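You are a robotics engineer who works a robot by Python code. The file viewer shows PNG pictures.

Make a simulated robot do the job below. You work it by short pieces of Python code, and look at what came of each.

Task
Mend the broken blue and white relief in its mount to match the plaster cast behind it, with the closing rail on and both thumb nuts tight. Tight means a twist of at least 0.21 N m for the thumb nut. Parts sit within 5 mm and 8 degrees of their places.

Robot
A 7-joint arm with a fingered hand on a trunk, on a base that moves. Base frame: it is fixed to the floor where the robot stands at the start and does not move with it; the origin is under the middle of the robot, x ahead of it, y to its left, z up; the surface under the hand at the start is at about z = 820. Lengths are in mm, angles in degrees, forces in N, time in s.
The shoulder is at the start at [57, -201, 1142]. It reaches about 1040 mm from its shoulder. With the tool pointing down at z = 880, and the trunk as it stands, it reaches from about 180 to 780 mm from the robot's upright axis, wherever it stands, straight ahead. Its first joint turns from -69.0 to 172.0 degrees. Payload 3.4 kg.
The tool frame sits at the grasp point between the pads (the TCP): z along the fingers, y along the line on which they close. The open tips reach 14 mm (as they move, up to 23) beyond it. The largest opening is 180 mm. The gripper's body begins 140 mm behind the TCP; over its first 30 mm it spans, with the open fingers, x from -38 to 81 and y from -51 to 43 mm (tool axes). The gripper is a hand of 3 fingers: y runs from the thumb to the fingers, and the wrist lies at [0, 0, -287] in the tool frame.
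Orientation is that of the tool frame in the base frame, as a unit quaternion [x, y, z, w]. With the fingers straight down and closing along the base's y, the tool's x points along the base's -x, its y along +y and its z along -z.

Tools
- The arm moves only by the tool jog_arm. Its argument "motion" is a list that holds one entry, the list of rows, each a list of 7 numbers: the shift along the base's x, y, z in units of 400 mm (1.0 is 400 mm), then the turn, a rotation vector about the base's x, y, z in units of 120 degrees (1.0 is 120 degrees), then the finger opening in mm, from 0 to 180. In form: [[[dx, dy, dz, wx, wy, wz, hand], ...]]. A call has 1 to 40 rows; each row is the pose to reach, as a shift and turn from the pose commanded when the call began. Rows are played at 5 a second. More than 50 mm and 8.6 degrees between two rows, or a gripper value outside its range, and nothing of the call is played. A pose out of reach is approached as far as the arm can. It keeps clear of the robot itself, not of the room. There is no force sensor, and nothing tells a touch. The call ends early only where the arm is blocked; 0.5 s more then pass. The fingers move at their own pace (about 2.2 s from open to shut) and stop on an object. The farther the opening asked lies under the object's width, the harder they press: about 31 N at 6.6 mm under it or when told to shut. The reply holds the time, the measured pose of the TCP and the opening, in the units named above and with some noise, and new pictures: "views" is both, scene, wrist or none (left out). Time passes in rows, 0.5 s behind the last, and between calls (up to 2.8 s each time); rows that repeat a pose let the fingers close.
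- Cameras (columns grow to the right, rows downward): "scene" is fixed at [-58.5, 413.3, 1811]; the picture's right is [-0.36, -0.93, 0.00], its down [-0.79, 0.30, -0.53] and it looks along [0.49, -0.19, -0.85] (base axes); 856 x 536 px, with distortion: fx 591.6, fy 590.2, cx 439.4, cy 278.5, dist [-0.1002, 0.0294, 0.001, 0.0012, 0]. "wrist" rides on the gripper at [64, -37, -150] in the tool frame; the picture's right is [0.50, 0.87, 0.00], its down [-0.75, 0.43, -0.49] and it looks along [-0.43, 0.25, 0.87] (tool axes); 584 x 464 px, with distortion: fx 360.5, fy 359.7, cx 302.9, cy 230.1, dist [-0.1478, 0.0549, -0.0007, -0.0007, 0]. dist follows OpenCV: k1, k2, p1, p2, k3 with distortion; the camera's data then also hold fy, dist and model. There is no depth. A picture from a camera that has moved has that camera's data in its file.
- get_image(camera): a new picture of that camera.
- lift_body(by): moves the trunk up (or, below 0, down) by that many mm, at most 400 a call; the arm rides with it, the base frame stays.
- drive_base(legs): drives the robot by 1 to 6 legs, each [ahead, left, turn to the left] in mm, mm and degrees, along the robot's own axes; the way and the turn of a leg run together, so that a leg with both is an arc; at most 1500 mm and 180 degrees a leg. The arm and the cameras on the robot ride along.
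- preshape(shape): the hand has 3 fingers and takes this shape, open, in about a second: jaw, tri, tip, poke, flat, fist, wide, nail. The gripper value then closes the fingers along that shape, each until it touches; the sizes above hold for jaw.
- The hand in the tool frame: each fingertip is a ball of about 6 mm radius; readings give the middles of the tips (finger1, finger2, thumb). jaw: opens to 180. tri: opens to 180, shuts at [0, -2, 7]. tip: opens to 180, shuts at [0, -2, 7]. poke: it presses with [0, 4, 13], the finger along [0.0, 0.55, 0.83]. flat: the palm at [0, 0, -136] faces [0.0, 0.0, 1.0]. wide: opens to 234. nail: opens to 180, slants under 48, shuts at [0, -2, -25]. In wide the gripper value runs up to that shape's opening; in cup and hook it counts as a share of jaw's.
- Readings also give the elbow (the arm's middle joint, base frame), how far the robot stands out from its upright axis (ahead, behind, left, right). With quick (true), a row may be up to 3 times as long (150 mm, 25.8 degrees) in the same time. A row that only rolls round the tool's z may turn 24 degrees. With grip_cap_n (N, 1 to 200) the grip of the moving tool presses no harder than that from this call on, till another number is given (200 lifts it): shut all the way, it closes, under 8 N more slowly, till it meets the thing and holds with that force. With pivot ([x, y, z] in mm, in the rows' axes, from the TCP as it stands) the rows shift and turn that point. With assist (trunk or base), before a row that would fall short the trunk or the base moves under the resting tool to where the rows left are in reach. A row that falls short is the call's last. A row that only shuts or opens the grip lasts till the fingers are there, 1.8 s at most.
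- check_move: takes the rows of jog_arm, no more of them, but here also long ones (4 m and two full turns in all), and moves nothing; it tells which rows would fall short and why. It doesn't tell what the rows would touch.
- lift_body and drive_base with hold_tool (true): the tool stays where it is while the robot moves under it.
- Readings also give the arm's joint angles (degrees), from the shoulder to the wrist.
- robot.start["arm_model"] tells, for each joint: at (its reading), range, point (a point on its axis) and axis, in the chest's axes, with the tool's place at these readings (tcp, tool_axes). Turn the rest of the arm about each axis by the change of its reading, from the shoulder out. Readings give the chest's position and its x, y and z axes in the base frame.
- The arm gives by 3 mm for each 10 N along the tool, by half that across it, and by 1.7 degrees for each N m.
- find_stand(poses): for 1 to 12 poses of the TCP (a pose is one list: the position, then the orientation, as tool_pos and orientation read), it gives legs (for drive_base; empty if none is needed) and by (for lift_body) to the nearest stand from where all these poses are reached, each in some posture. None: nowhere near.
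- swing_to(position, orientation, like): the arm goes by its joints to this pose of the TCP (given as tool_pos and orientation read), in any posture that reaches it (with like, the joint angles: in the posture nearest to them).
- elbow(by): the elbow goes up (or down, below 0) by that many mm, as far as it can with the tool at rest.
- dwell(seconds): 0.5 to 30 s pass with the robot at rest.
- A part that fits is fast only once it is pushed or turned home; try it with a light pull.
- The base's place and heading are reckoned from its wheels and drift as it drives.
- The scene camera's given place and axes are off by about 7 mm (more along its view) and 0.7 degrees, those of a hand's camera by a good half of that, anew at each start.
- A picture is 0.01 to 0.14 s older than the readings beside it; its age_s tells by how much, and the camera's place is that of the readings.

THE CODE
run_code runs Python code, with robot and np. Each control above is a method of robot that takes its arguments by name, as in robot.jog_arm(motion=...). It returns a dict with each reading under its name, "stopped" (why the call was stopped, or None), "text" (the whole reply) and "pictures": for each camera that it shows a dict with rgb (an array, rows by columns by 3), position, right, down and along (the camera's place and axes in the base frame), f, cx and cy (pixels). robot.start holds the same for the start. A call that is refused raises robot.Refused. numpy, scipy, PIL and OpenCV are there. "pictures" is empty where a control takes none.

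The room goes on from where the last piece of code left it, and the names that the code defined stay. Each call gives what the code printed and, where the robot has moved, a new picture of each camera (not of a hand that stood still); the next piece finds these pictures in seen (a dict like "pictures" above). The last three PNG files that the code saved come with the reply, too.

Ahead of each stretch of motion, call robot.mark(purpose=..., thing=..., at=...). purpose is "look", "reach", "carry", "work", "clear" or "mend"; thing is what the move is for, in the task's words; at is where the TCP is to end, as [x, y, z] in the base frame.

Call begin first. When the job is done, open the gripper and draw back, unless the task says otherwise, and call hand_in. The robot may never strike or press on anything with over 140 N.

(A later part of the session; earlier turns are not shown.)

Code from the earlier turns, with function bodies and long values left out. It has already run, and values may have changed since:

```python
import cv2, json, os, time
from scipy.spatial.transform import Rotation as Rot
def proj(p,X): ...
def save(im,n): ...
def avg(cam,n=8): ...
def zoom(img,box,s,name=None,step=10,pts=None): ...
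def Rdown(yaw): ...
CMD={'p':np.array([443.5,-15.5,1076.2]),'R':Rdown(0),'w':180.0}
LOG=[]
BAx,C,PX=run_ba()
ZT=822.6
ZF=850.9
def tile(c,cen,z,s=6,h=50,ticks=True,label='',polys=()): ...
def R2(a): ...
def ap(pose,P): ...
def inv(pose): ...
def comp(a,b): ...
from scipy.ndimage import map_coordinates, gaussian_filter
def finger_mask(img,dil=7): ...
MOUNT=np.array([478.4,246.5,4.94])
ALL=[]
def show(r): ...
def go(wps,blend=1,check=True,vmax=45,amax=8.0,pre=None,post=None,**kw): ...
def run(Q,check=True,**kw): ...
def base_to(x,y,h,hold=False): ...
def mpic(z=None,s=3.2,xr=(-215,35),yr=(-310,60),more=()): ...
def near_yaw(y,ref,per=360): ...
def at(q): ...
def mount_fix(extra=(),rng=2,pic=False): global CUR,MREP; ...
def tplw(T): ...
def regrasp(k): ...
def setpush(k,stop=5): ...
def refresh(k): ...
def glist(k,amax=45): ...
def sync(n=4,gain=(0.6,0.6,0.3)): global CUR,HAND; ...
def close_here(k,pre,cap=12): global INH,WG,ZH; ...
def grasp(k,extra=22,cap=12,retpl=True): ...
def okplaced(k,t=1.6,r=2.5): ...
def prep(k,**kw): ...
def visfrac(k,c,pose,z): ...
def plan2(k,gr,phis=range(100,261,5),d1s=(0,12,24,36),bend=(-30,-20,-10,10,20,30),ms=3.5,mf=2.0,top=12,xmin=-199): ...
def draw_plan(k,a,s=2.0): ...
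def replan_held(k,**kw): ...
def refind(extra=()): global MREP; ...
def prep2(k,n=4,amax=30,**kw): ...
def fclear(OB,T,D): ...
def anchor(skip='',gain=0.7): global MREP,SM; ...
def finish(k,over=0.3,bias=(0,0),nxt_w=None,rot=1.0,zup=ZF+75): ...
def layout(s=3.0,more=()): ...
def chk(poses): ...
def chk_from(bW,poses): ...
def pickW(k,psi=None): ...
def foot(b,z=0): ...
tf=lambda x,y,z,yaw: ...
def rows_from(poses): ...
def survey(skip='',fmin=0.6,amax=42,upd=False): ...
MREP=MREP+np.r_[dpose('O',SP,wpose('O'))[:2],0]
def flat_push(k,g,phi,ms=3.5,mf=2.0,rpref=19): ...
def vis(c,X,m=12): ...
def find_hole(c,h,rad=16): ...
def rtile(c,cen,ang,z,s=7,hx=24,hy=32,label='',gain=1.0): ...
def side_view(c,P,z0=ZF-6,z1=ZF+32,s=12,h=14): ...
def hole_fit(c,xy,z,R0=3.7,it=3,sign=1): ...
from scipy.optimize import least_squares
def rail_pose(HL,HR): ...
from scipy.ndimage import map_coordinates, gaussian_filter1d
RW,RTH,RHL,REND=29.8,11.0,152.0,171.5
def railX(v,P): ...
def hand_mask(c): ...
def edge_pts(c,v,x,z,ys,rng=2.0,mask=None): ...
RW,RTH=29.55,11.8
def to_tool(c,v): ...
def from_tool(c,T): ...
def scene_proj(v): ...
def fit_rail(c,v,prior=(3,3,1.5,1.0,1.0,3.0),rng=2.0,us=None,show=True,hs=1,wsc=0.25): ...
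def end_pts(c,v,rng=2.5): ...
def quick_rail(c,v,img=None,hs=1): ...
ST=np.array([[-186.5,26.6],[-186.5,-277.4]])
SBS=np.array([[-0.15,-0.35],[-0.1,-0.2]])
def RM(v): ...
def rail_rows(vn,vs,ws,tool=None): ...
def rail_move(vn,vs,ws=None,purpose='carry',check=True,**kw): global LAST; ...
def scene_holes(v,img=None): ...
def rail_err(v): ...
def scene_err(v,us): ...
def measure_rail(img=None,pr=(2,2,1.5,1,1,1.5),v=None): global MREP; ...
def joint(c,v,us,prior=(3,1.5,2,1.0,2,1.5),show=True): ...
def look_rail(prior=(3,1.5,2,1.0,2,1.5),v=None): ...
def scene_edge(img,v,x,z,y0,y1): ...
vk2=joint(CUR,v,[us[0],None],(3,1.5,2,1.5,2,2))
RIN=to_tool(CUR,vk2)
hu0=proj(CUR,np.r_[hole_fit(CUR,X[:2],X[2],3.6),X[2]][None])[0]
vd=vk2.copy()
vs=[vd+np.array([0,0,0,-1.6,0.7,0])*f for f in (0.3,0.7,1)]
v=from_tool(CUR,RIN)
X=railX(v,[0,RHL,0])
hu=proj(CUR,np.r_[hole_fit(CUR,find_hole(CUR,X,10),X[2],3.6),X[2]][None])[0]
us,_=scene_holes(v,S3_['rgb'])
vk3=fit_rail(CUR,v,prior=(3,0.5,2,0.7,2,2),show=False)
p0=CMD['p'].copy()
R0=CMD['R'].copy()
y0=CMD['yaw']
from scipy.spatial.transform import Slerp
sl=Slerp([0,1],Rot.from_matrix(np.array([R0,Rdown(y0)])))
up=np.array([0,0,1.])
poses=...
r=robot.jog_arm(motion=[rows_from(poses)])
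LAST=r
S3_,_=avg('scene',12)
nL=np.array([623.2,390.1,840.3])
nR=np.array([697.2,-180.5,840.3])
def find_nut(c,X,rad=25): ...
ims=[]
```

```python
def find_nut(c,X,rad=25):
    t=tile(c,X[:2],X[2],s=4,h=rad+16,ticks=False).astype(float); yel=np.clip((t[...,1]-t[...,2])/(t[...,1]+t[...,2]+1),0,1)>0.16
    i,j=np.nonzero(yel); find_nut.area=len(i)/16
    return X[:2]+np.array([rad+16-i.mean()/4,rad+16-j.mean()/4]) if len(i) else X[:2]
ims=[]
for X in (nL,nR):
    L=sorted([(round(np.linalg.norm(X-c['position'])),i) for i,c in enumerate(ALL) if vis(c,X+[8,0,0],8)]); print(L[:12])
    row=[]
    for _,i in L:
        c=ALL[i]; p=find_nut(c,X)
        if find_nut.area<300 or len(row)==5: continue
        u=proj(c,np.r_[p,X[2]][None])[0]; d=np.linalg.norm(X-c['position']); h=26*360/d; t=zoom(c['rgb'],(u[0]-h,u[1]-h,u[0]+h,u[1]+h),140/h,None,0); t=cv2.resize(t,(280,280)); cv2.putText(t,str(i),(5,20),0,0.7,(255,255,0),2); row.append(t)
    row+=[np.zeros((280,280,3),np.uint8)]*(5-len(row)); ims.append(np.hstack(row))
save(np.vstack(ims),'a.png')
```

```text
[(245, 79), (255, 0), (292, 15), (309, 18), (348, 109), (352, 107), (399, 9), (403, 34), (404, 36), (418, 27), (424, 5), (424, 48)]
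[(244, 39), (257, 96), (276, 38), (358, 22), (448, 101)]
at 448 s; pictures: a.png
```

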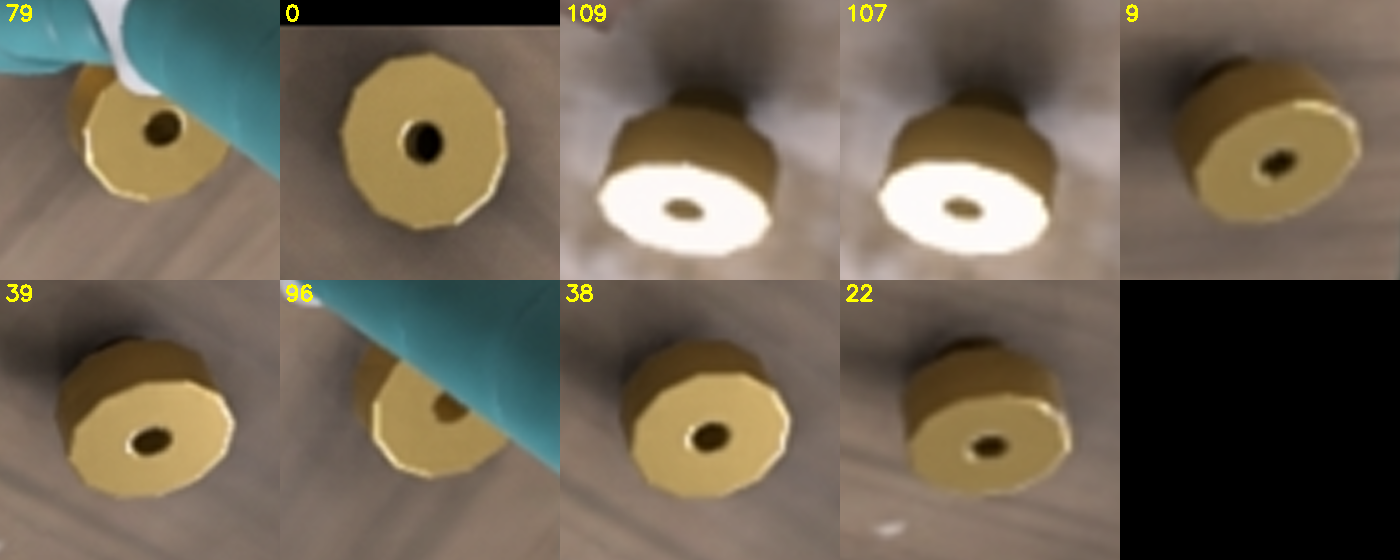

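```python
an=np.radians(np.arange(0,361,10)); CIR=np.c_[np.cos(an),np.sin(an)]
def nut_ov(c,p,zt,rings,h=24,label=''):
    u=proj(c,np.r_[p,zt-6][None])[0]; d=np.linalg.norm(np.r_[p,zt]-c['position']); hh=h*360/d; s=200/hh; x0,y0=u-hh
    t=cv2.warpAffine(c['rgb'],np.array([[s,0,-x0*s],[0,s,-y0*s]]),(400,400),flags=cv2.INTER_CUBIC)
    for r_,dz,col in rings:
        q=(proj(c,np.c_[p+r_*CIR,np.full(len(CIR),zt-dz)])-[x0,y0])*s; cv2.polylines(t,[np.round(q*16).astype(np.int32)],False,col,1,cv2.LINE_AA,4)
    cv2.putText(t,label,(5,20),0,0.7,(255,255,0),2); return t
def nut_top(c,p,zt):
    """centre from the bore and the head's rim"""
    t=tile(c,p,zt,s=4,h=12,ticks=False).astype(float).sum(2); g=gaussian_filter(t,6)-gaussian_filter(t,20); i,j=np.unravel_index(np.argmin(g[16:-16,16:-16]),(t.shape[0]-32,)*2); q=p+np.array([12-(i+16)/4,12-(j+16)/4])
    return hole_fit(c,q,zt,14.0,sign=-1)
NH=18.0; rings=[(14,0,(255,0,0)),(3,0,(255,0,0)),(14,10,(0,255,0)),(6.5,18,(0,255,255))]; ims=[]
for i,X in ((109,nL),(9,nL),(0,nL),(39,nR),(38,nR),(22,nR)):
    c=ALL[i]; p=nut_top(c,find_nut(c,X),ZT+NH); print(i,p.round(1),round(hole_fit.r,2),round(hole_fit.rms,2)); ims.append(nut_ov(c,p,ZT+NH,rings,label=str(i)))
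save(np.vstack([np.hstack(ims[:3]),np.hstack(ims[3:])]),'a.png')
```

```text
109 [629.9 370.1] 15.47 1.2
9 [619.4 386.8] 13.88 0.26
0 [624.5 379.3] 13.6 0.17
39 [ 691.4 -195.3] 13.53 0.17
38 [ 691.9 -193.9] 13.61 0.16
22 [ 692.6 -185.6] 13.84 0.38
at 448 s; pictures: a.png
```

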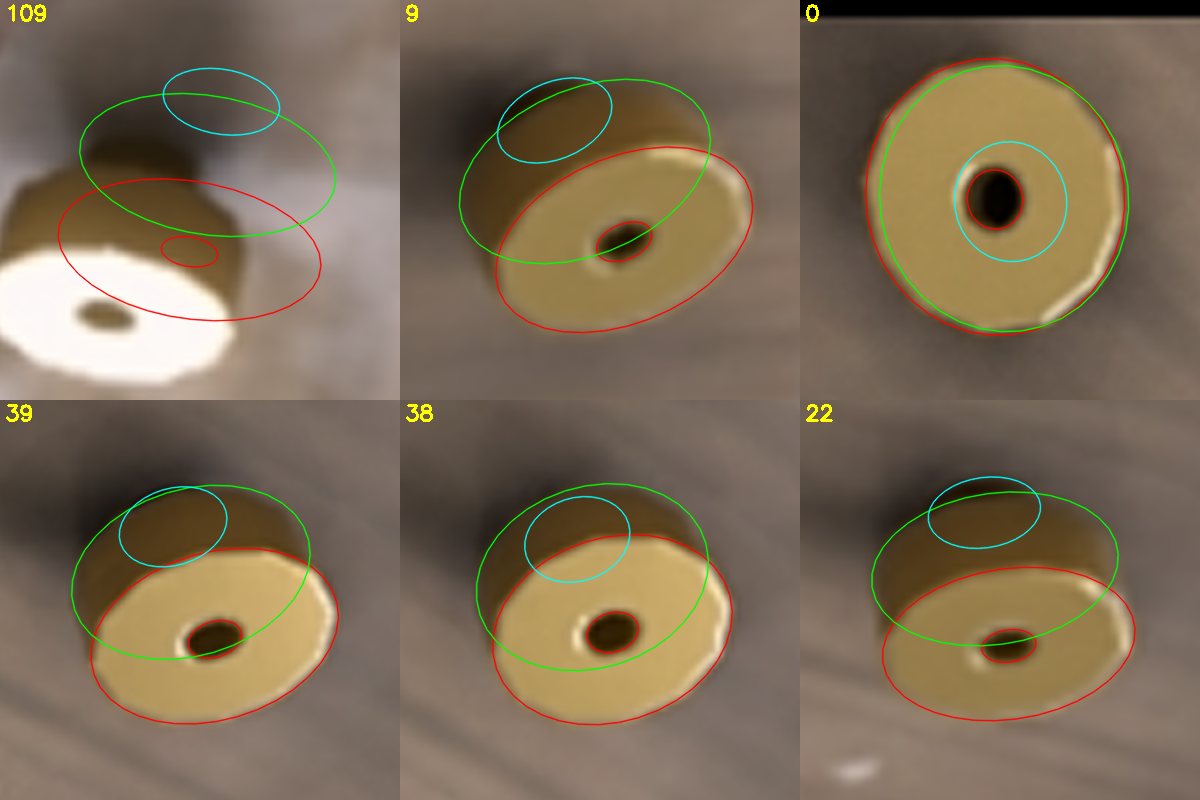

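```python
def nut_fit(c,p,zt,mask=True,rng=2.0):
    """centre and flat direction of the head's top face; the rim is found as the outer end of the bright top"""
    p=np.array(p,float); A=np.radians(np.arange(0,360,3)); E=np.c_[np.cos(A),np.sin(A)]; g=gaussian_filter(c['rgb'].astype(float)[...,:2].sum(2),0.5); m=finger_mask(c['rgb'],3); best=None
    for it in range(3):
        rr=np.arange(13.7-rng,13.7+rng,0.05); P=p+E[:,None]*rr[None,:,None]; uv=proj(c,np.concatenate([P,np.full(P.shape[:2]+(1,),zt)],-1))
        v=map_coordinates(g,[uv[...,1],uv[...,0]],order=3,mode='nearest'); ok=~map_coordinates(m.astype(float),[uv[...,1],uv[...,0]],order=0,mode='nearest').any(1)
        d=-np.gradient(gaussian_filter(v,(0,4)),axis=1); j=d.argmax(1); pts=(p+E*rr[j][:,None])[ok]; best=None
        def res(q):
            D=pts-q[:2]; a=(np.arctan2(D[:,1],D[:,0])-np.radians(q[2])+np.pi/12)%(np.pi/6)-np.pi/12; return np.linalg.norm(D,axis=1)*np.cos(a)-q[3]
        for a0 in (0,7.5,15,22.5):
            o=least_squares(res,np.r_[p,a0,13.5],loss='soft_l1',f_scale=0.1)
            if best is None or o.cost<best.cost: best=o
        p=best.x[:2]; rng=1.3
    nut_fit.r=best.x[3]; nut_fit.rms=np.sqrt(np.median(best.fun**2)); nut_fit.n=len(pts); return p,best.x[2]%30
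def nut_pic(c,p,a,zt,s=9,h=24):
    A=np.radians(a+15+np.arange(12)*30); return tile(c,p,zt,s=s,h=h,polys=[(p+14*np.c_[np.cos(A),np.sin(A)],(255,0,0)),(p+3*CIR,(255,0,0))])
for i in (38,39):
    c=ALL[i]; p,a=nut_fit(c,nut_top(c,find_nut(c,nR),ZT+NH),ZT+NH); print(p.round(2),round(a,1),round(nut_fit.r,2),round(nut_fit.rms,3))
TWR=comp(MREP,inv(MOUNT)); pn=ap(TWR,nR[:2]); yw=near_yaw(a+0.6,100,30); print(pn,yw)
robot.mark(purpose='reach',thing='thumb nut',at=at(np.r_[pn,ZT+19]))
go([(np.array([400,10,925.]),96,50),(np.r_[pn+[-75,12],915],yw,48),(np.r_[pn,ZT+58],yw,48)]); c=sync(6)
pN,aN=nut_fit(c,nut_top(c,find_nut(c,np.r_[pn,ZT+NH]),ZT+NH),ZT+NH); print(pN-pn,aN,nut_fit.r,nut_fit.rms,nut_fit.n); save(nut_pic(c,pN,aN,ZT+NH),'a.png')
```

```text
[ 691.9  -193.89] 9.4 13.46 0.112
[ 691.36 -195.32] 9.7 13.38 0.108
[ 703.88634414 -182.84619219] 100.32143331237144
t 452.0 pos [703.2, -183.9, 880.3] w 47.8 q [65, 65, -95, 97, 75, -64, -133] 
  sync [ 703.2 -183.5  880.5] 100.25 err [-1.2 -1.1 -0.2] -0.1 tilt [-0.11  0.26]
[0.38267202 0.03162806] 9.656181623602 13.309726172479785 0.07274465827049081 120
at 452 s; pictures: scene, wrist, a.png
```

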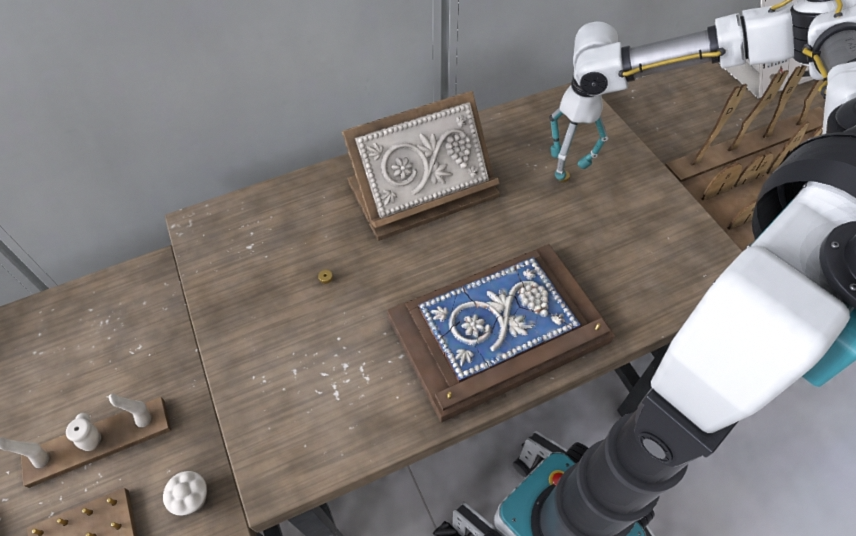

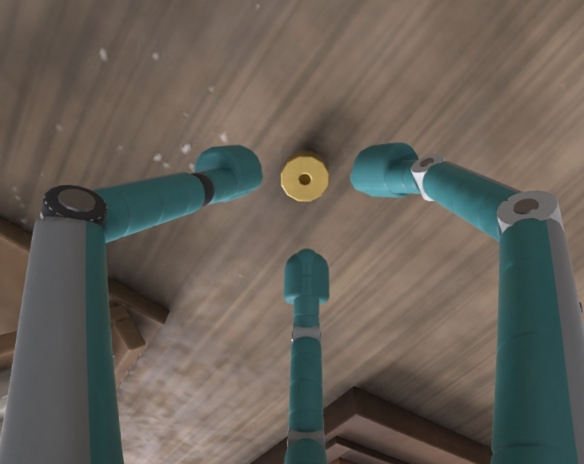

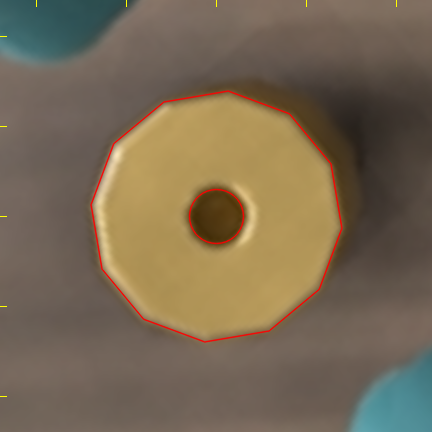

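```python
def grip_nut(pN,aN,cap=10):
    yw=near_yaw(aN,CMD['yaw'],30); zg=ZT+18.5; robot.mark(purpose='reach',thing='thumb nut',at=at(np.r_[pN,zg]))
    Q=[np.r_[pN,zg+h,yw,w] for h,w in ((32,45),(19,42),(8,40),(2,40),(0,40),(0,40))]; q=np.r_[pN,zg,yw,0]
    run(Q+[q,q],grip_cap_n=cap); c=sync(6); print(LAST['fingertips'],LAST['width'])
    p,a=nut_fit(c,nut_top(c,pN,ZT+NH),ZT+NH); print('  moved',(p-pN).round(2),round(a-aN,1),round(nut_fit.r,2),round(nut_fit.rms,2),nut_fit.n); pf,Rf=c['tool']; NIN=Rf.T@(np.r_[p,ZT+NH]-pf); print('  in tool',NIN.round(2))
    save(np.hstack([nut_pic(c,p,a,ZT+NH)[:400,16:416],nut_ov(c,p,ZT+NH,rings)]),'a.png'); return NIN
NIN=grip_nut(pN,aN)
```

```text
t 454.9 pos [703.3, -181.4, 841.7] w 24.4 q [62, 62, -96, 93, 74, -60, -133] 
  sync [ 703.9 -182.2  841.4] 99.72 err [-0.6  0.9  0.9] 0.1 tilt [-0.25  0.3 ]
[[15.0, 8.5, 7.4], [-14.5, 9.0, 6.9], [0.5, -17.3, 6.8]] 24.4
  moved [-0.65  0.42] -2.5 13.27 0.07 59
  in tool [0.1  0.3  0.78]
at 455 s; pictures: scene, wrist, a.png
```

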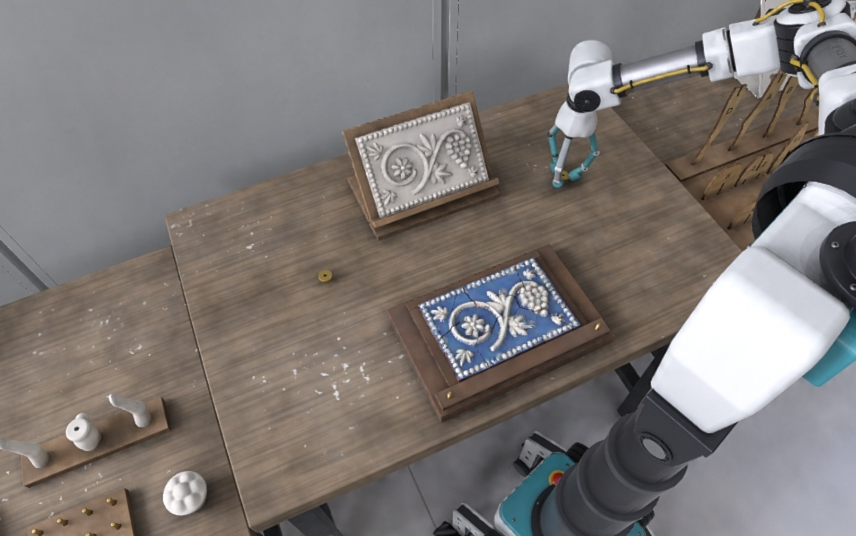

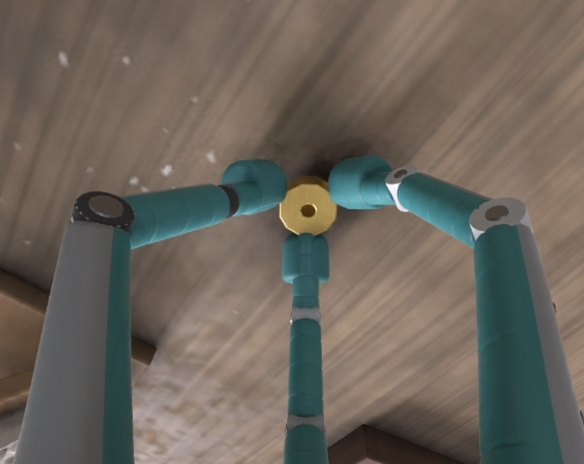

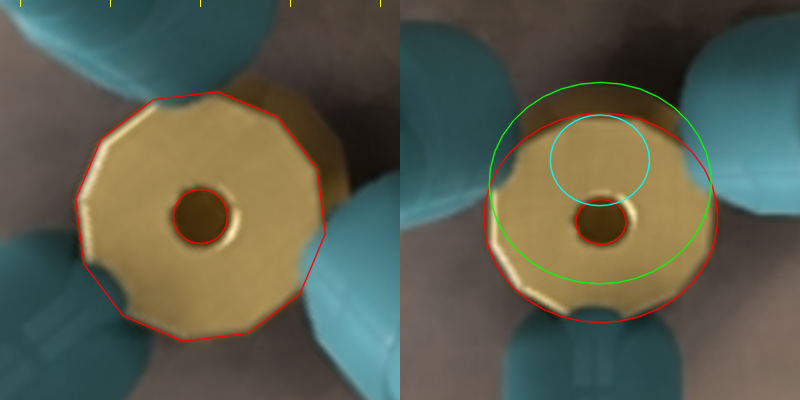

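```python
TWR=comp(MREP,inv(MOUNT)); b0=np.array(LAST['robot x, y, heading']); shC=ap(TWR,np.array([18,120.])); bC=np.r_[shC-R2(b0[2])@[16,-201],b0[2]]; sR=ap(MREP,ST[1]); sL=ap(MREP,ST[0]); print(bC,sR,sL)
print(chk_from(bC,[[430,-62,920,120],[*sR,915,135],[*sR,880,135],[*sR,880,0],[*sR,880,-100],[*sR,880,-190],[*sR,920,-100],[500,330,920,-30],[*ap(TWR,nL[:2]),880,60],[*ap(TWR,nL[:2]),841,60],[*sL,915,140],[*sL,880,160]]))
robot.mark(purpose='carry',thing='thumb nut',at=at(np.r_[sR,ZF+36]))
p0=CMD['p'].copy(); y0=CMD['yaw']
go([(p0+[0,0,25],y0,0),(p0+[-25,8,66],y0+2,0),(np.array([430,-62,920.]),120,0)],blend=0.9)
r=base_to(*bC,hold=True); c=sync(6); print(LAST['fingertips'],LAST['width'])
im=refind(); anchor('',0.8); survey(); save(im,'a.png')
```

```text
[-59.49566629 306.88271933  21.2       ] [324.70387117 -44.00350199] [301.93276189 259.14246381]
every row is in reach
fingertips at the last pose, as now bent (base frame): [[445.0, -22.0, 872.0], [417.0, -12.0, 872.0], [440.0, 7.0, 872.0]]
t 457.9 pos [430.0, -63.6, 923.1] w 24.4 q [57, 68, -102, 144, 46, -77, -106] 
t 464.4 pos [429.9, -56.4, 921.0] w 24.4 q [57, 94, -94, 121, 71, -57, -157] 
base [-59.6, 312.6, 21.4] [396.0, 270.0, 260.0, 665.0]
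  sync [429.8 -56.9 920.2] 119.91 err [-0.3  5.1  0.7] -0.1 tilt [-0.05  0.17]
[[15.0, 8.5, 7.4], [-14.5, 9.0, 6.9], [0.5, -17.3, 6.8]] 24.4
  coarse [0.153 0.    4.    0.   ] 6210
  mount [488.73 249.16   4.56] shift at hand [-0.08  0.63 -0.33] tilt,dz [-0.29 -0.21  0.25] n 272
   anchor [0.07 0.58] ['I', 'P']
   others (moved | vs target): {'P': ([-0.3, 0.5, -0.8], [0.7, -0.1, -0.3])}
at 464 s; pictures: scene, wrist, a.png
```

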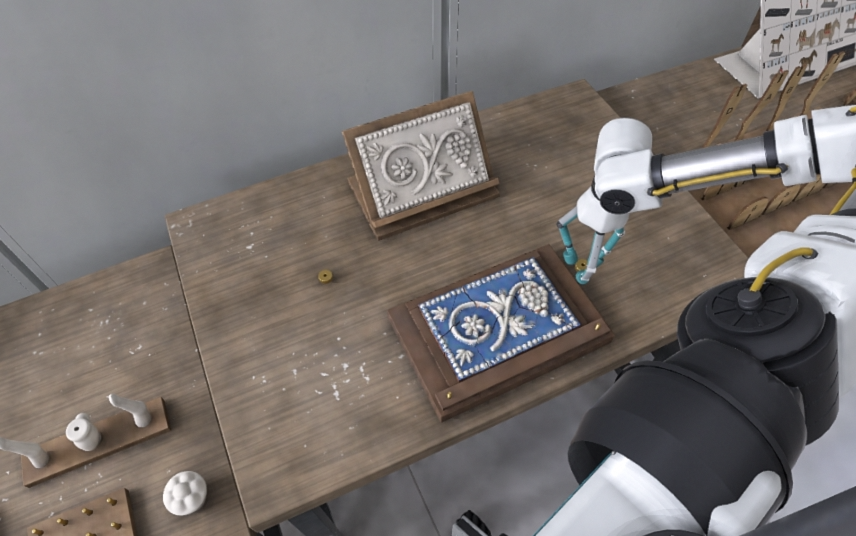

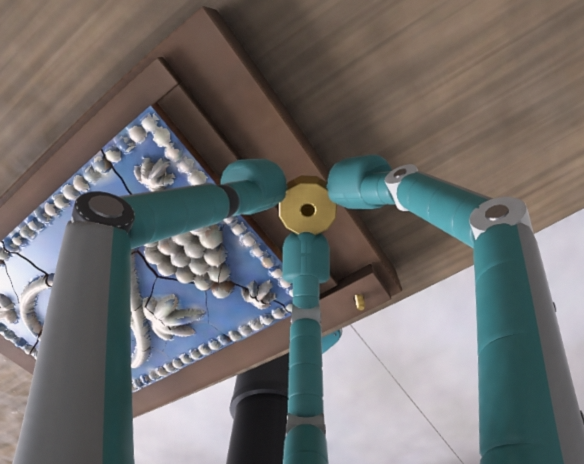

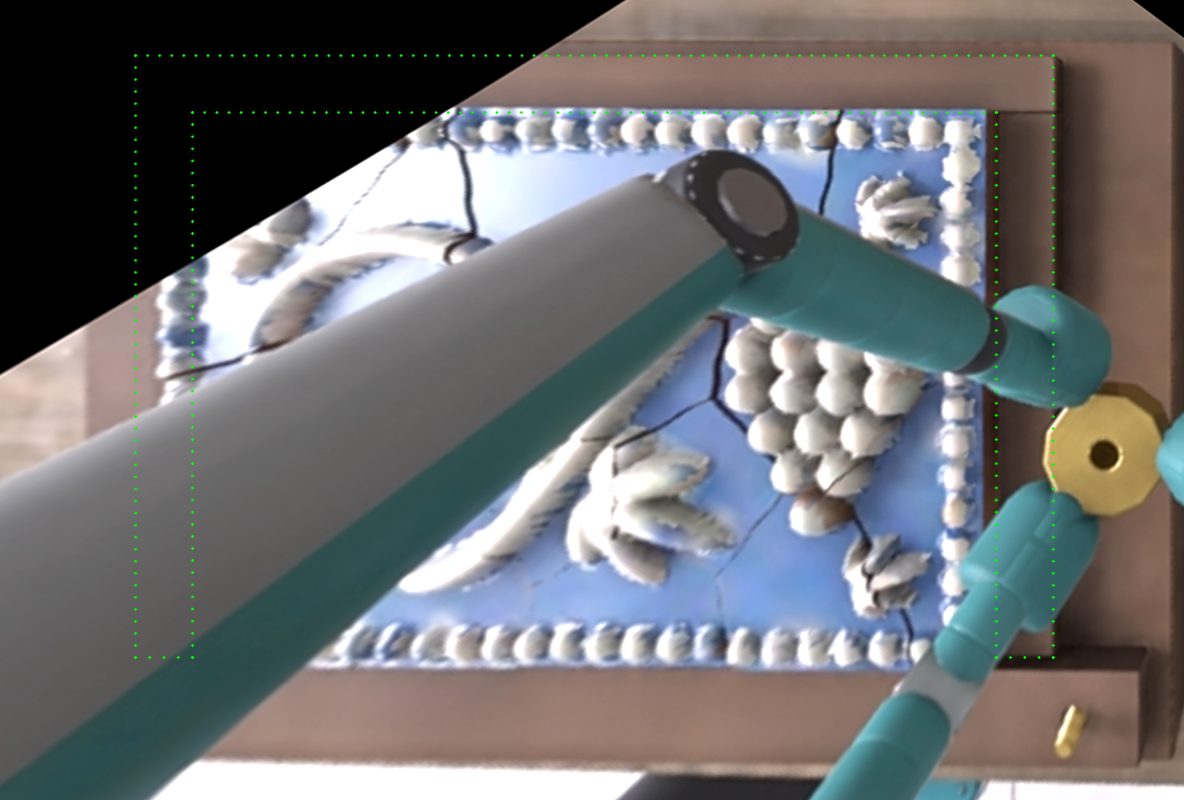

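```python
sR=ap(MREP,ST[1]); robot.mark(purpose='carry',thing='thumb nut',at=at(np.r_[sR,ZF+42]))
go([(np.r_[sR,921],120,0)],vmax=36); c=sync(8)
def stud_view(c,P,name='a.png'):
    u=proj(c,np.r_[P,ZF+18][None])[0]; s=14; x0,y0=u-[25,22]; t=cv2.warpAffine(c['rgb'],np.array([[s,0,-x0*s],[0,s,-y0*s]]),(50*s,44*s),flags=cv2.INTER_CUBIC); t2=t.copy()
    for r_,z,col in ((2.2,ZF+24,(255,0,0)),(3,ZF+23.2,(255,0,0)),(3,ZF+11.3,(0,255,0)),(3.65,ZF+11.3,(0,255,255))):
        q=(proj(c,np.c_[P+r_*CIR,np.full(len(CIR),z)])-[x0,y0])*s; cv2.polylines(t2,[np.round(q*16).astype(np.int32)],False,col,1,cv2.LINE_AA,4)
    save(np.hstack([t,t2]),name)
stud_view(c,sR)
pf,Rf=c['tool']; X=pf+Rf@NIN; p,a=nut_fit(c,X[:2],X[2]); print(p-X[:2],nut_fit.r,p-sR)
```

```text
t 465.8 pos [324.9, -44.1, 921.8] w 24.4 q [50, 103, -100, 136, 55, -51, -144] 
  sync [324.6 -43.  921.2] 119.93 err [-0.5 -2.3  0.7] -0.1 tilt [0.12 0.17]
[0.69478675 0.05240525] 13.110299338335428 [ 0.20708294 -1.55159444]
at 466 s; pictures: scene, wrist, a.png
```

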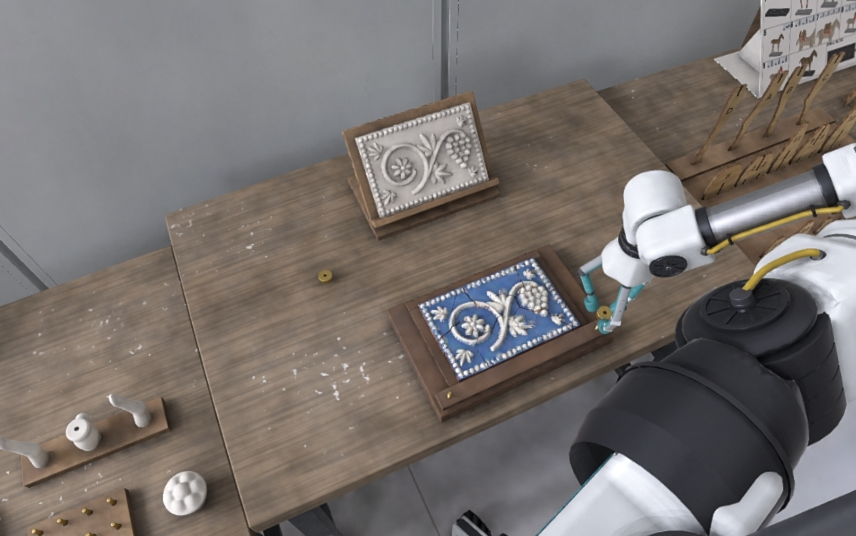

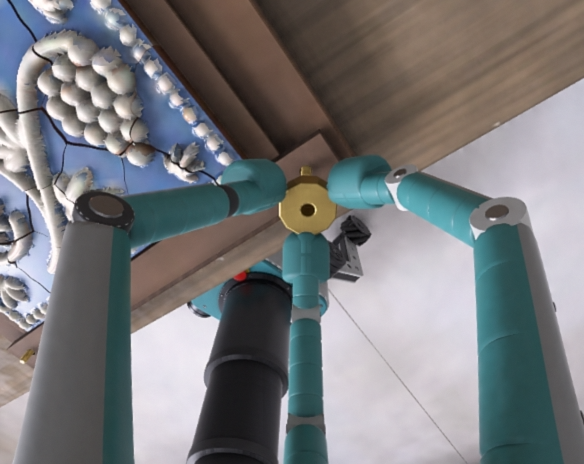

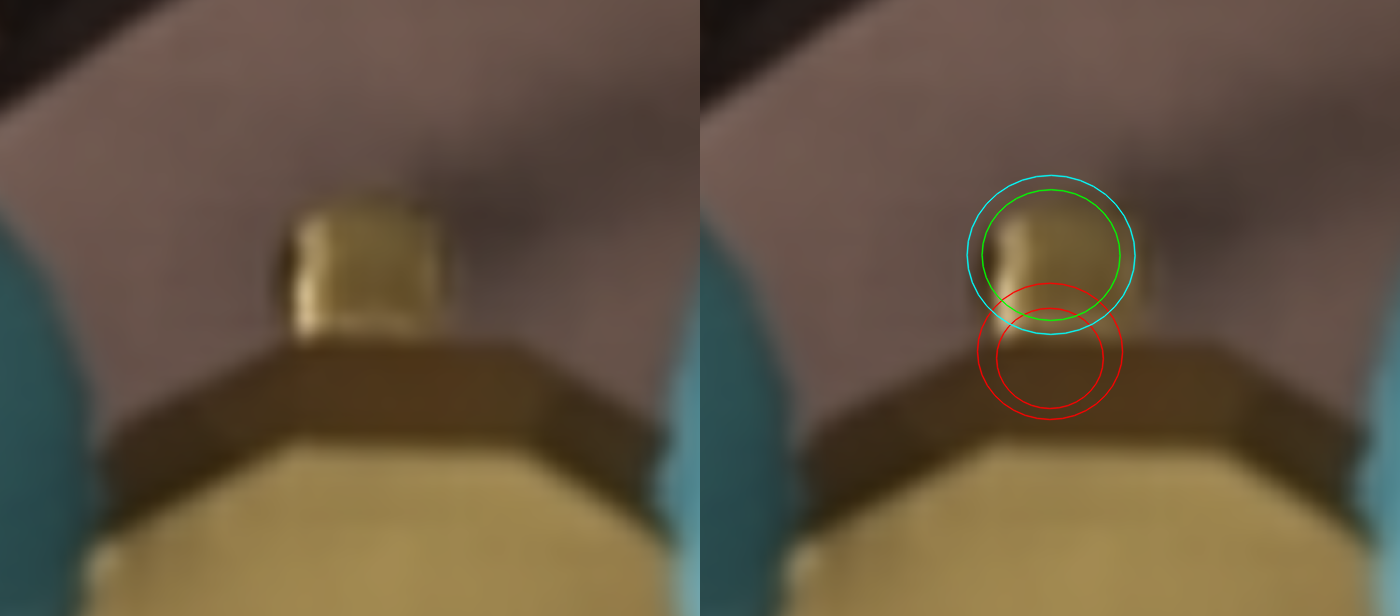

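```python
cg=[c_ for c_ in ALL if abs(c_['tool'][0][2]-841.4)<0.3 and c_['tool'][0][0]>690][-1]
ims=[]
for c_ in (cg,CUR):
    pf,Rf=c_['tool']; X=pf+Rf@NIN; h=hole_fit(c_,X[:2],X[2],3.0); print(proj(c_,np.r_[h,X[2]][None]).round(2),round(hole_fit.r,2),(Rf.T@(np.r_[h,X[2]]-pf)).round(2)); ims.append(zoom(c_['rgb'],(267,165,347,245),7,None,10))
save(np.hstack(ims),'b.png')
def stud_fit(c,P):
    """base outline (near half) of the stud on the rail, by yellowness"""
    f=c['rgb'].astype(float); yel=gaussian_filter((f[...,1]-f[...,2])/(f[...,1]+f[...,2]+10),0.4); d=P-c['position'][:2]; e=d/np.linalg.norm(d); n=np.array([-e[1],e[0]]); rr=np.arange(-6,6,0.05)
    smp=lambda X:(lambda uv:map_coordinates(yel,[uv[...,1],uv[...,0]],order=3))(proj(c,X))
    lat=np.mean([smp(np.c_[P+rr[:,None]*n,np.full(len(rr),z)]) for z in (ZF+12,ZF+14,ZF+16)],0); lo=np.median(np.r_[lat[:15],lat[-15:]]); w=np.clip((lat-lo)/(np.percentile(lat,70)-lo),0,1); a=(w*rr).sum()/w.sum()
    al=smp(np.c_[P+a*n+rr[:,None]*e,np.full(len(rr),ZF+11.3)]); g=gaussian_filter1d(al,6,order=1); b=rr[g[:120].argmax()]+3
    print('  stud off: sideways',round(a,2),'width',round(w.sum()*0.05,2),'along view',round(b,2)); return P+a*n+b*e
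sRm=stud_fit(CUR,sR); stud_view(CUR,sRm); pf,Rf=CUR['tool']; print(sRm,(pf+Rf@NIN).round(2))
```

```text
[[307.63 210.51]] 3.35 [0.19 0.38 0.78]
[[307.26 209.74]] 3.28 [0.45 0.03 0.78]
  stud off: sideways 0.65 width 6.7 along view 0.3
[324.32293606 -42.02635014] [324.42 -43.22 920.44]
at 466 s; pictures: b.png, a.png
```

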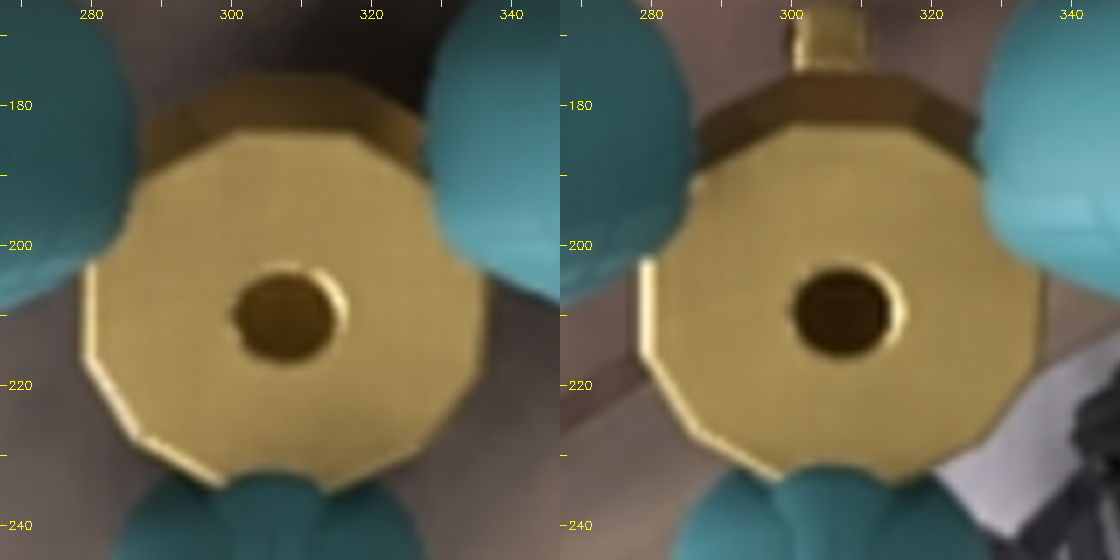

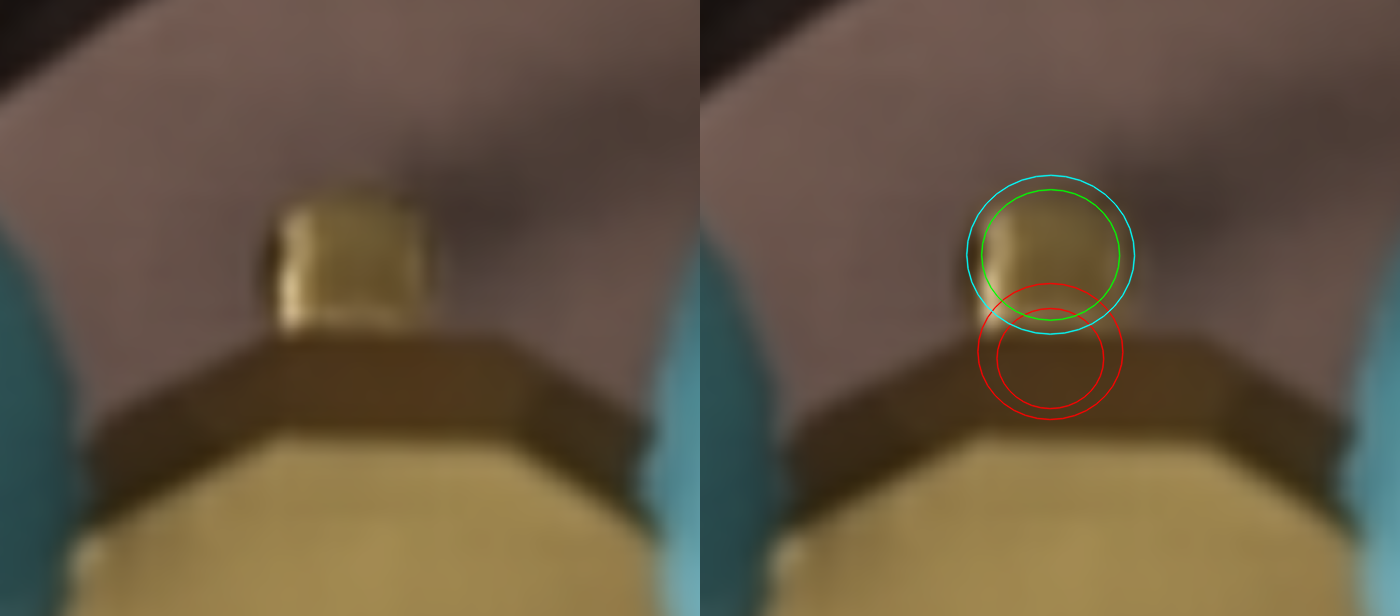

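```python
ZRL=ZF+11.3
def edge_off(c,P,e,n,span,z,rng=2.5):
    """offset along n of a straight edge through P running along e"""
    rr=np.arange(-rng,rng,0.05); m=finger_mask(c['rgb'],5); f=c['rgb'].astype(float); out=[]
    for t in span:
        X=P+(t+np.linspace(-1.5,1.5,4))[:,None,None]*e+rr[None,:,None]*n; uv=proj(c,np.concatenate([X,np.full(X.shape[:2]+(1,),z)],-1))
        if uv.min()<2 or uv[...,0].max()>581 or uv[...,1].max()>461 or m[uv[...,1].astype(int),uv[...,0].astype(int)].any(): continue
        s=np.stack([map_coordinates(f[...,k],[uv[...,1],uv[...,0]],order=1).mean(0) for k in range(3)],1)
        if ((s[:,1]-s[:,2])/(s[:,1]+s[:,2]+1)).max()>0.17: continue
        d=np.linalg.norm(gaussian_filter1d(s,7,axis=0,order=1,mode='nearest'),axis=1)*20; j=d.argmax()
        if 5<j<len(rr)-6 and d[j]>8: out.append(rr[j])
    return (round(float(np.median(out)),2),len(out),round(float(np.std(out)),2)) if out else (np.nan,0,0)
def rail_end(c,S,side):
    ex,ey=R2(MREP[2]).T; ey=ey*side
    return dict(far=edge_off(c,S+ex*14.8,ey,ex,np.arange(-21,18,3),ZRL),near=edge_off(c,S-ex*14.8,ey,ex,np.arange(-40,18,3),ZRL),end=edge_off(c,S+ey*19.5,ex,ey,np.arange(-12,13,3),ZRL))
E0=rail_end(CUR,sRm,-1); print(E0); mount_fix(); M0=MREP.copy(); print(ap(inv(MREP),sRm))
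vd_=R2(CMD['yaw']+30)[:,0]; off=(CUR['tool'][1]@NIN)[:2]+0.3*vd_; xy=sRm-off; print(xy,CMD['p'])
robot.mark(purpose='carry',thing='thumb nut',at=at(np.r_[xy,ZF+41]))
run([np.r_[xy,ZF+h,120,0] for h in (62,52,46.5,45)]); c=sync(8)
E1=rail_end(CUR,sRm,-1); print(E1); mount_fix(); print('stud by mount',ap(MREP,ap(inv(M0),sRm))-sRm); print('nut bottom',(CUR['tool'][0]+CUR['tool'][1]@NIN)[:2]+0.3*vd_-sRm)
save(rtile(CUR,sRm,MREP[2],ZRL,9,36,45),'a.png')
```

```text
{'far': (-0.4, 8, 0.06), 'near': (-0.3, 3, 0.21), 'end': (0.1, 5, 0.04)}
  mount [488.56 249.25   4.48] shift at hand [-0.6  -0.26 -0.08] tilt,dz [-0.08 -0.02 -0.01] n 138
[-186.49764433 -277.54979443]
[324.791213   -41.94059191] [324.63214253 -42.98351071 921.22000951]
t 467.2 pos [325.8, -42.1, 896.3] w 24.4 q [48, 100, -102, 133, 52, -49, -142] 
  sync [325.2 -42.2 895.8] 119.98 err [ 0.7 -0.4 -0.3] -0.0 tilt [0.05 0.26]
{'far': (0.02, 6, 0.02), 'near': (0.07, 4, 0.14), 'end': (-1.0, 2, 0.0)}
  mount [489.26 249.4    4.38] shift at hand [ 0.19  0.44 -0.1 ] tilt,dz [ 0.   -0.04  0.12] n 126
stud by mount [0.19286063 0.43919587]
nut bottom [ 0.43482187 -0.23676131]
at 467 s; pictures: scene, wrist, a.png
```

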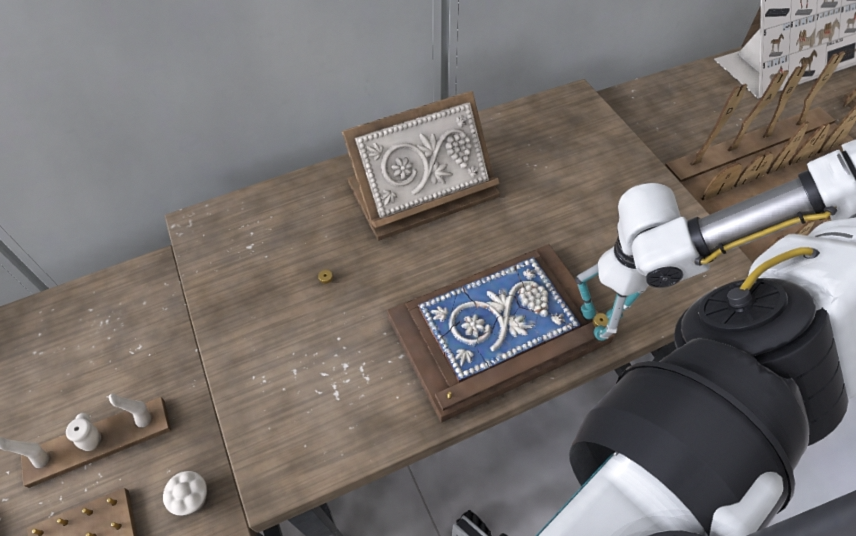

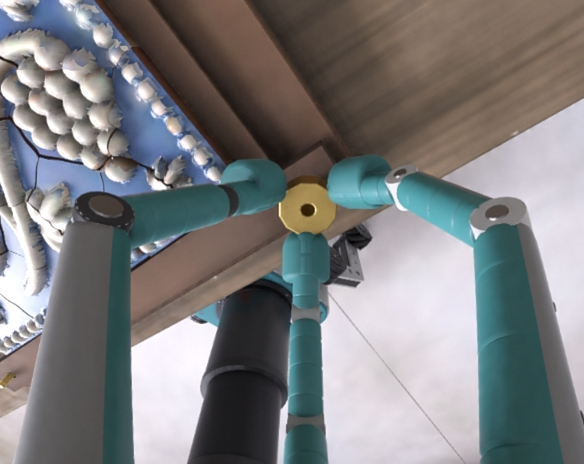

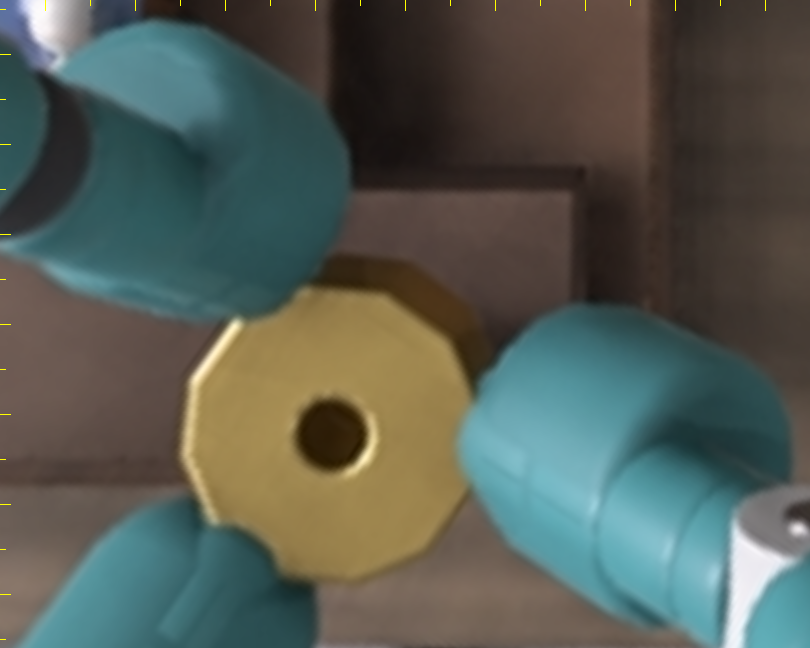

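```python
def bore_px(c):
    pf,Rf=c['tool']; X=pf+Rf@NIN; h=hole_fit(c,X[:2],X[2],3.2); return proj(c,np.r_[h,X[2]][None])[0].round(2)
print(bore_px(CUR)); sRm=sRm+[0.35,0.65]; xy=sRm-((CUR['tool'][1]@NIN)[:2]+0.3*vd_)
robot.mark(purpose='carry',thing='thumb nut',at=at(np.r_[xy,ZF+40]))
run([np.r_[xy,ZF+h,120,0] for h in (44,42.5,41,40)]); c=sync(8); print(LAST['fingertips'],LAST['width'],bore_px(c)); print(rail_end(CUR,sRm,-1))
zoom(c['rgb'],(267,165,347,245),7,'a.png',10)
```

```text
[307.27 209.73]
t 468.6 pos [324.2, -41.3, 893.1] w 24.4 q [48, 99, -102, 133, 51, -48, -141] 
  sync [324.5 -41.3 891.4] 119.93 err [-1.  -0.1  1.6] -0.1 tilt [0.09 0.17]
[[15.0, 8.5, 7.4], [-14.5, 9.0, 6.9], [0.5, -17.3, 6.8]] 24.4 [307.34 209.42]
{'far': (-0.7, 6, 0.04), 'near': (-0.85, 3, 0.0), 'end': (0.27, 2, 0.07)}
at 469 s; pictures: scene, wrist, a.png
```

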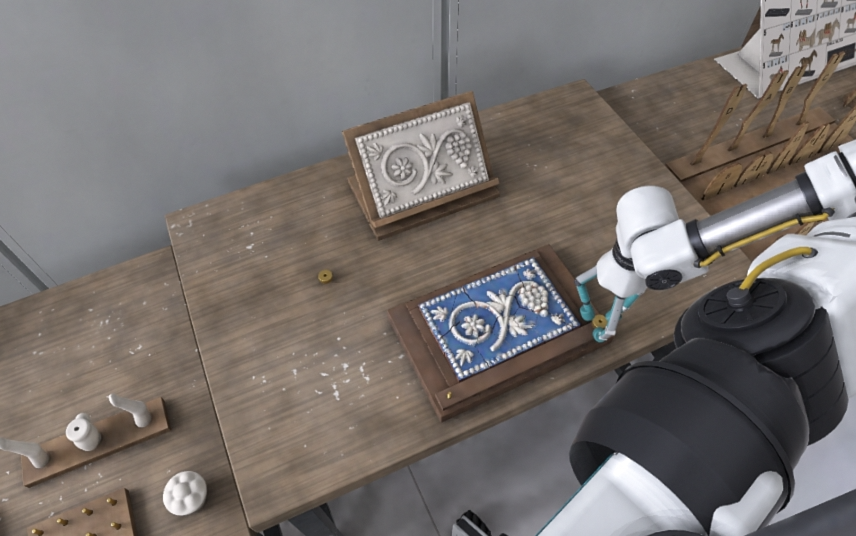

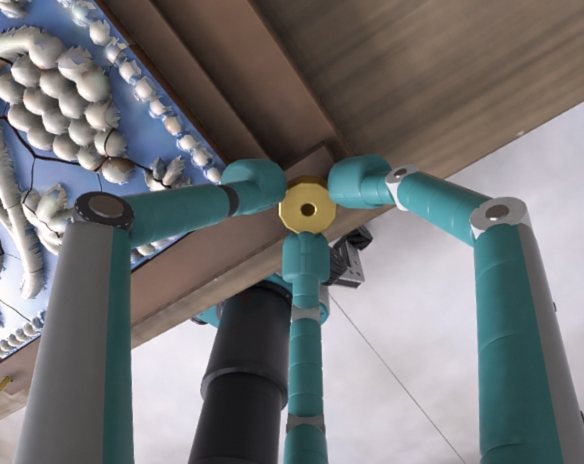

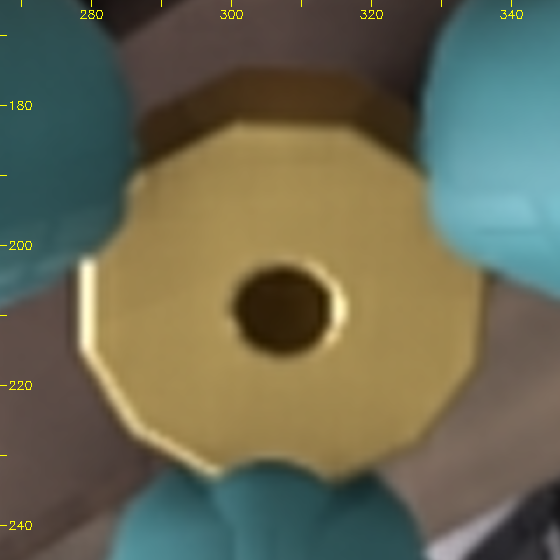

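```python
def ramp(total,step=23.5,ease=True):
    n=int(np.ceil(abs(total)/step))+(1 if ease else 0); w=np.ones(n)
    if ease and n>2: w[0]=w[-1]=0.5
    return np.cumsum(w)/w.sum()
def rel(rows,purpose=None,**kw):
    """rows: (dx,dy,dz,dyaw,w), all from the pose commanded now"""
    global LAST
    rows=np.array(rows,float); M=[[float(r[0]/400),float(r[1]/400),float(r[2]/400),0.,0.,float(r[3]/120),float(r[4])] for r in rows]
    if purpose: robot.mark(purpose=purpose,thing='thumb nut',at=at(CMD['p']+rows[-1,:3]))
    r=robot.jog_arm(motion=[M],**kw); LOG.append(r); LAST=r; show(r)
    CMD['p']=CMD['p']+rows[-1,:3]; CMD['yaw']+=rows[-1,3]; CMD['R']=Rot.from_euler('z',rows[-1,3],degrees=True).as_matrix()@CMD['R']; CMD['w']=float(rows[-1,4])
    if r['stopped']: print('STOPPED',r['text'])
    return r
print(LAST['joint angles'],LAST.get("joints allow a turn about the tool's z of"))
rows=[(0,0,-1.0*f,-300*f,0) for f in ramp(300)]
print(robot.check_move(motion=[[[0,0,r[2]/400,0,0,r[3]/120,0] for r in rows]])['text'][:200])
r=rel(rows,'work'); c=sync(8); print(LAST['fingertips'],LAST['width'],bore_px(c),LAST['joint angles']); print(rail_end(CUR,sRm,-1))
zoom(c['rgb'],(267,165,347,245),7,'a.png',10)
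```

```text
[47.9, 99.4, -102.2, 132.9, 51.1, -48.4, -140.8] [320.0, -30.0]
every row is in reach
fingertips at the last pose, as now bent (base frame): [[339.0, -50.0, 884.0], [309.0, -50.0, 884.0], [324.0, -24.0, 884.0]]
t 472.0 pos [324.3, -40.5, 891.0] w 24.0 q [65, 101, -116, 134, 53, -53, 156] 
  sync [324.1 -40.7 890.6] -179.88 err [-0.7  1.1  0.7] 0.3 tilt [-0.05  0.11]
[[17.0, 10.1, 7.1], [-14.2, 9.1, 5.6], [0.2, -16.1, 6.9]] 24.0 [309.88 209.65] [64.6, 101.0, -115.5, 134.2, 52.8, -52.7, 156.0]
{'far': (-1.35, 8, 0.05), 'near': (nan, 0, 0), 'end': (nan, 0, 0)}
at 472 s; pictures: scene, wrist, a.png
```

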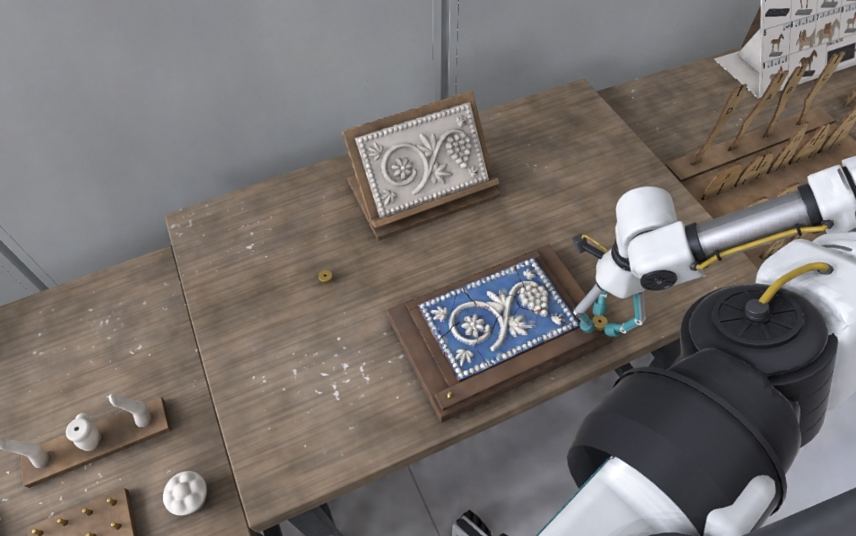

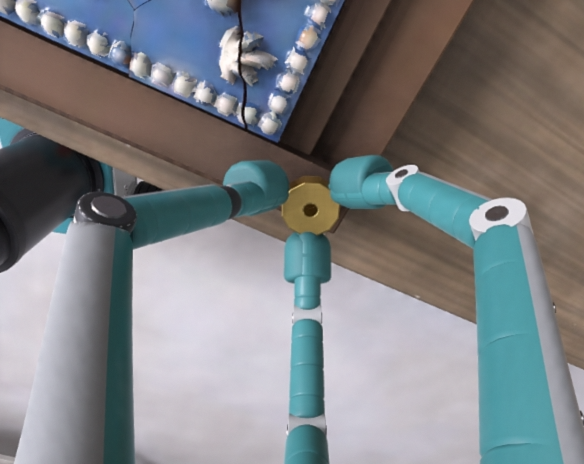

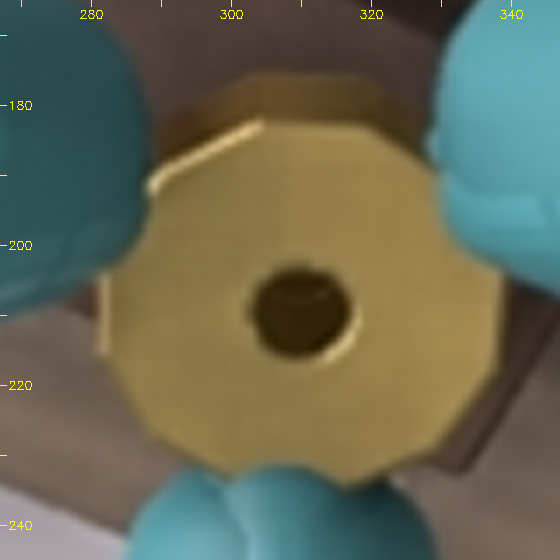

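```python
def nut_height(side,img=None,pic=True,z0=ZF+36):
    img=avg('scene',16)[0]['rgb'] if img is None else img; P=ap(MOUNT,ST[side]); ax=lambda z:proj(C['S'],np.r_[P,z][None])[0]+SBS[side]
    u=ax(z0); g=img.astype(float)[...,:2].sum(2); i,j=int(round(u[1])),int(round(u[0])); w=g[i-3:i+4,j-3:j+4]; k=np.unravel_index((gaussian_filter(g,0.8)-gaussian_filter(g,2.5))[i-3:i+4,j-3:j+4].argmin(),w.shape); i+=k[0]-3; j+=k[1]-3
    Y,X_=np.mgrid[-3:4,-3:4]; r_=np.hypot(X_,Y); w=g[i-3:i+4,j-3:j+4]; w=np.clip(np.median(w[(r_>2.7)&(r_<3.7)])*0.93-w,0,None)*(r_<2.9); b=np.array([j+(w*X_).sum()/w.sum(),i+(w*Y).sum()/w.sum()])
    a0,a1=ax(ZF+29),ax(ZF+42); e=(a1-a0)/13; h=29+(b-a0)@e/(e@e); off=np.cross(np.r_[e/np.linalg.norm(e),0],np.r_[b-a0,0])[2]
    print('  nut top above floor',round(h,2),'px',b.round(2),'off axis px',round(off,2))
    if pic: zoom(img,(int(u[0])-22,int(u[1])-20,int(u[0])+22,int(u[1])+20),14,'b.png',10,pts=[b,ax(ZF+42),ax(ZF+29.3)])
    return h
nut_height(1)
```

```text
nut top above floor 36.12 px [599.33 320.73] off axis px -0.64
at 472 s; pictures: b.png
```

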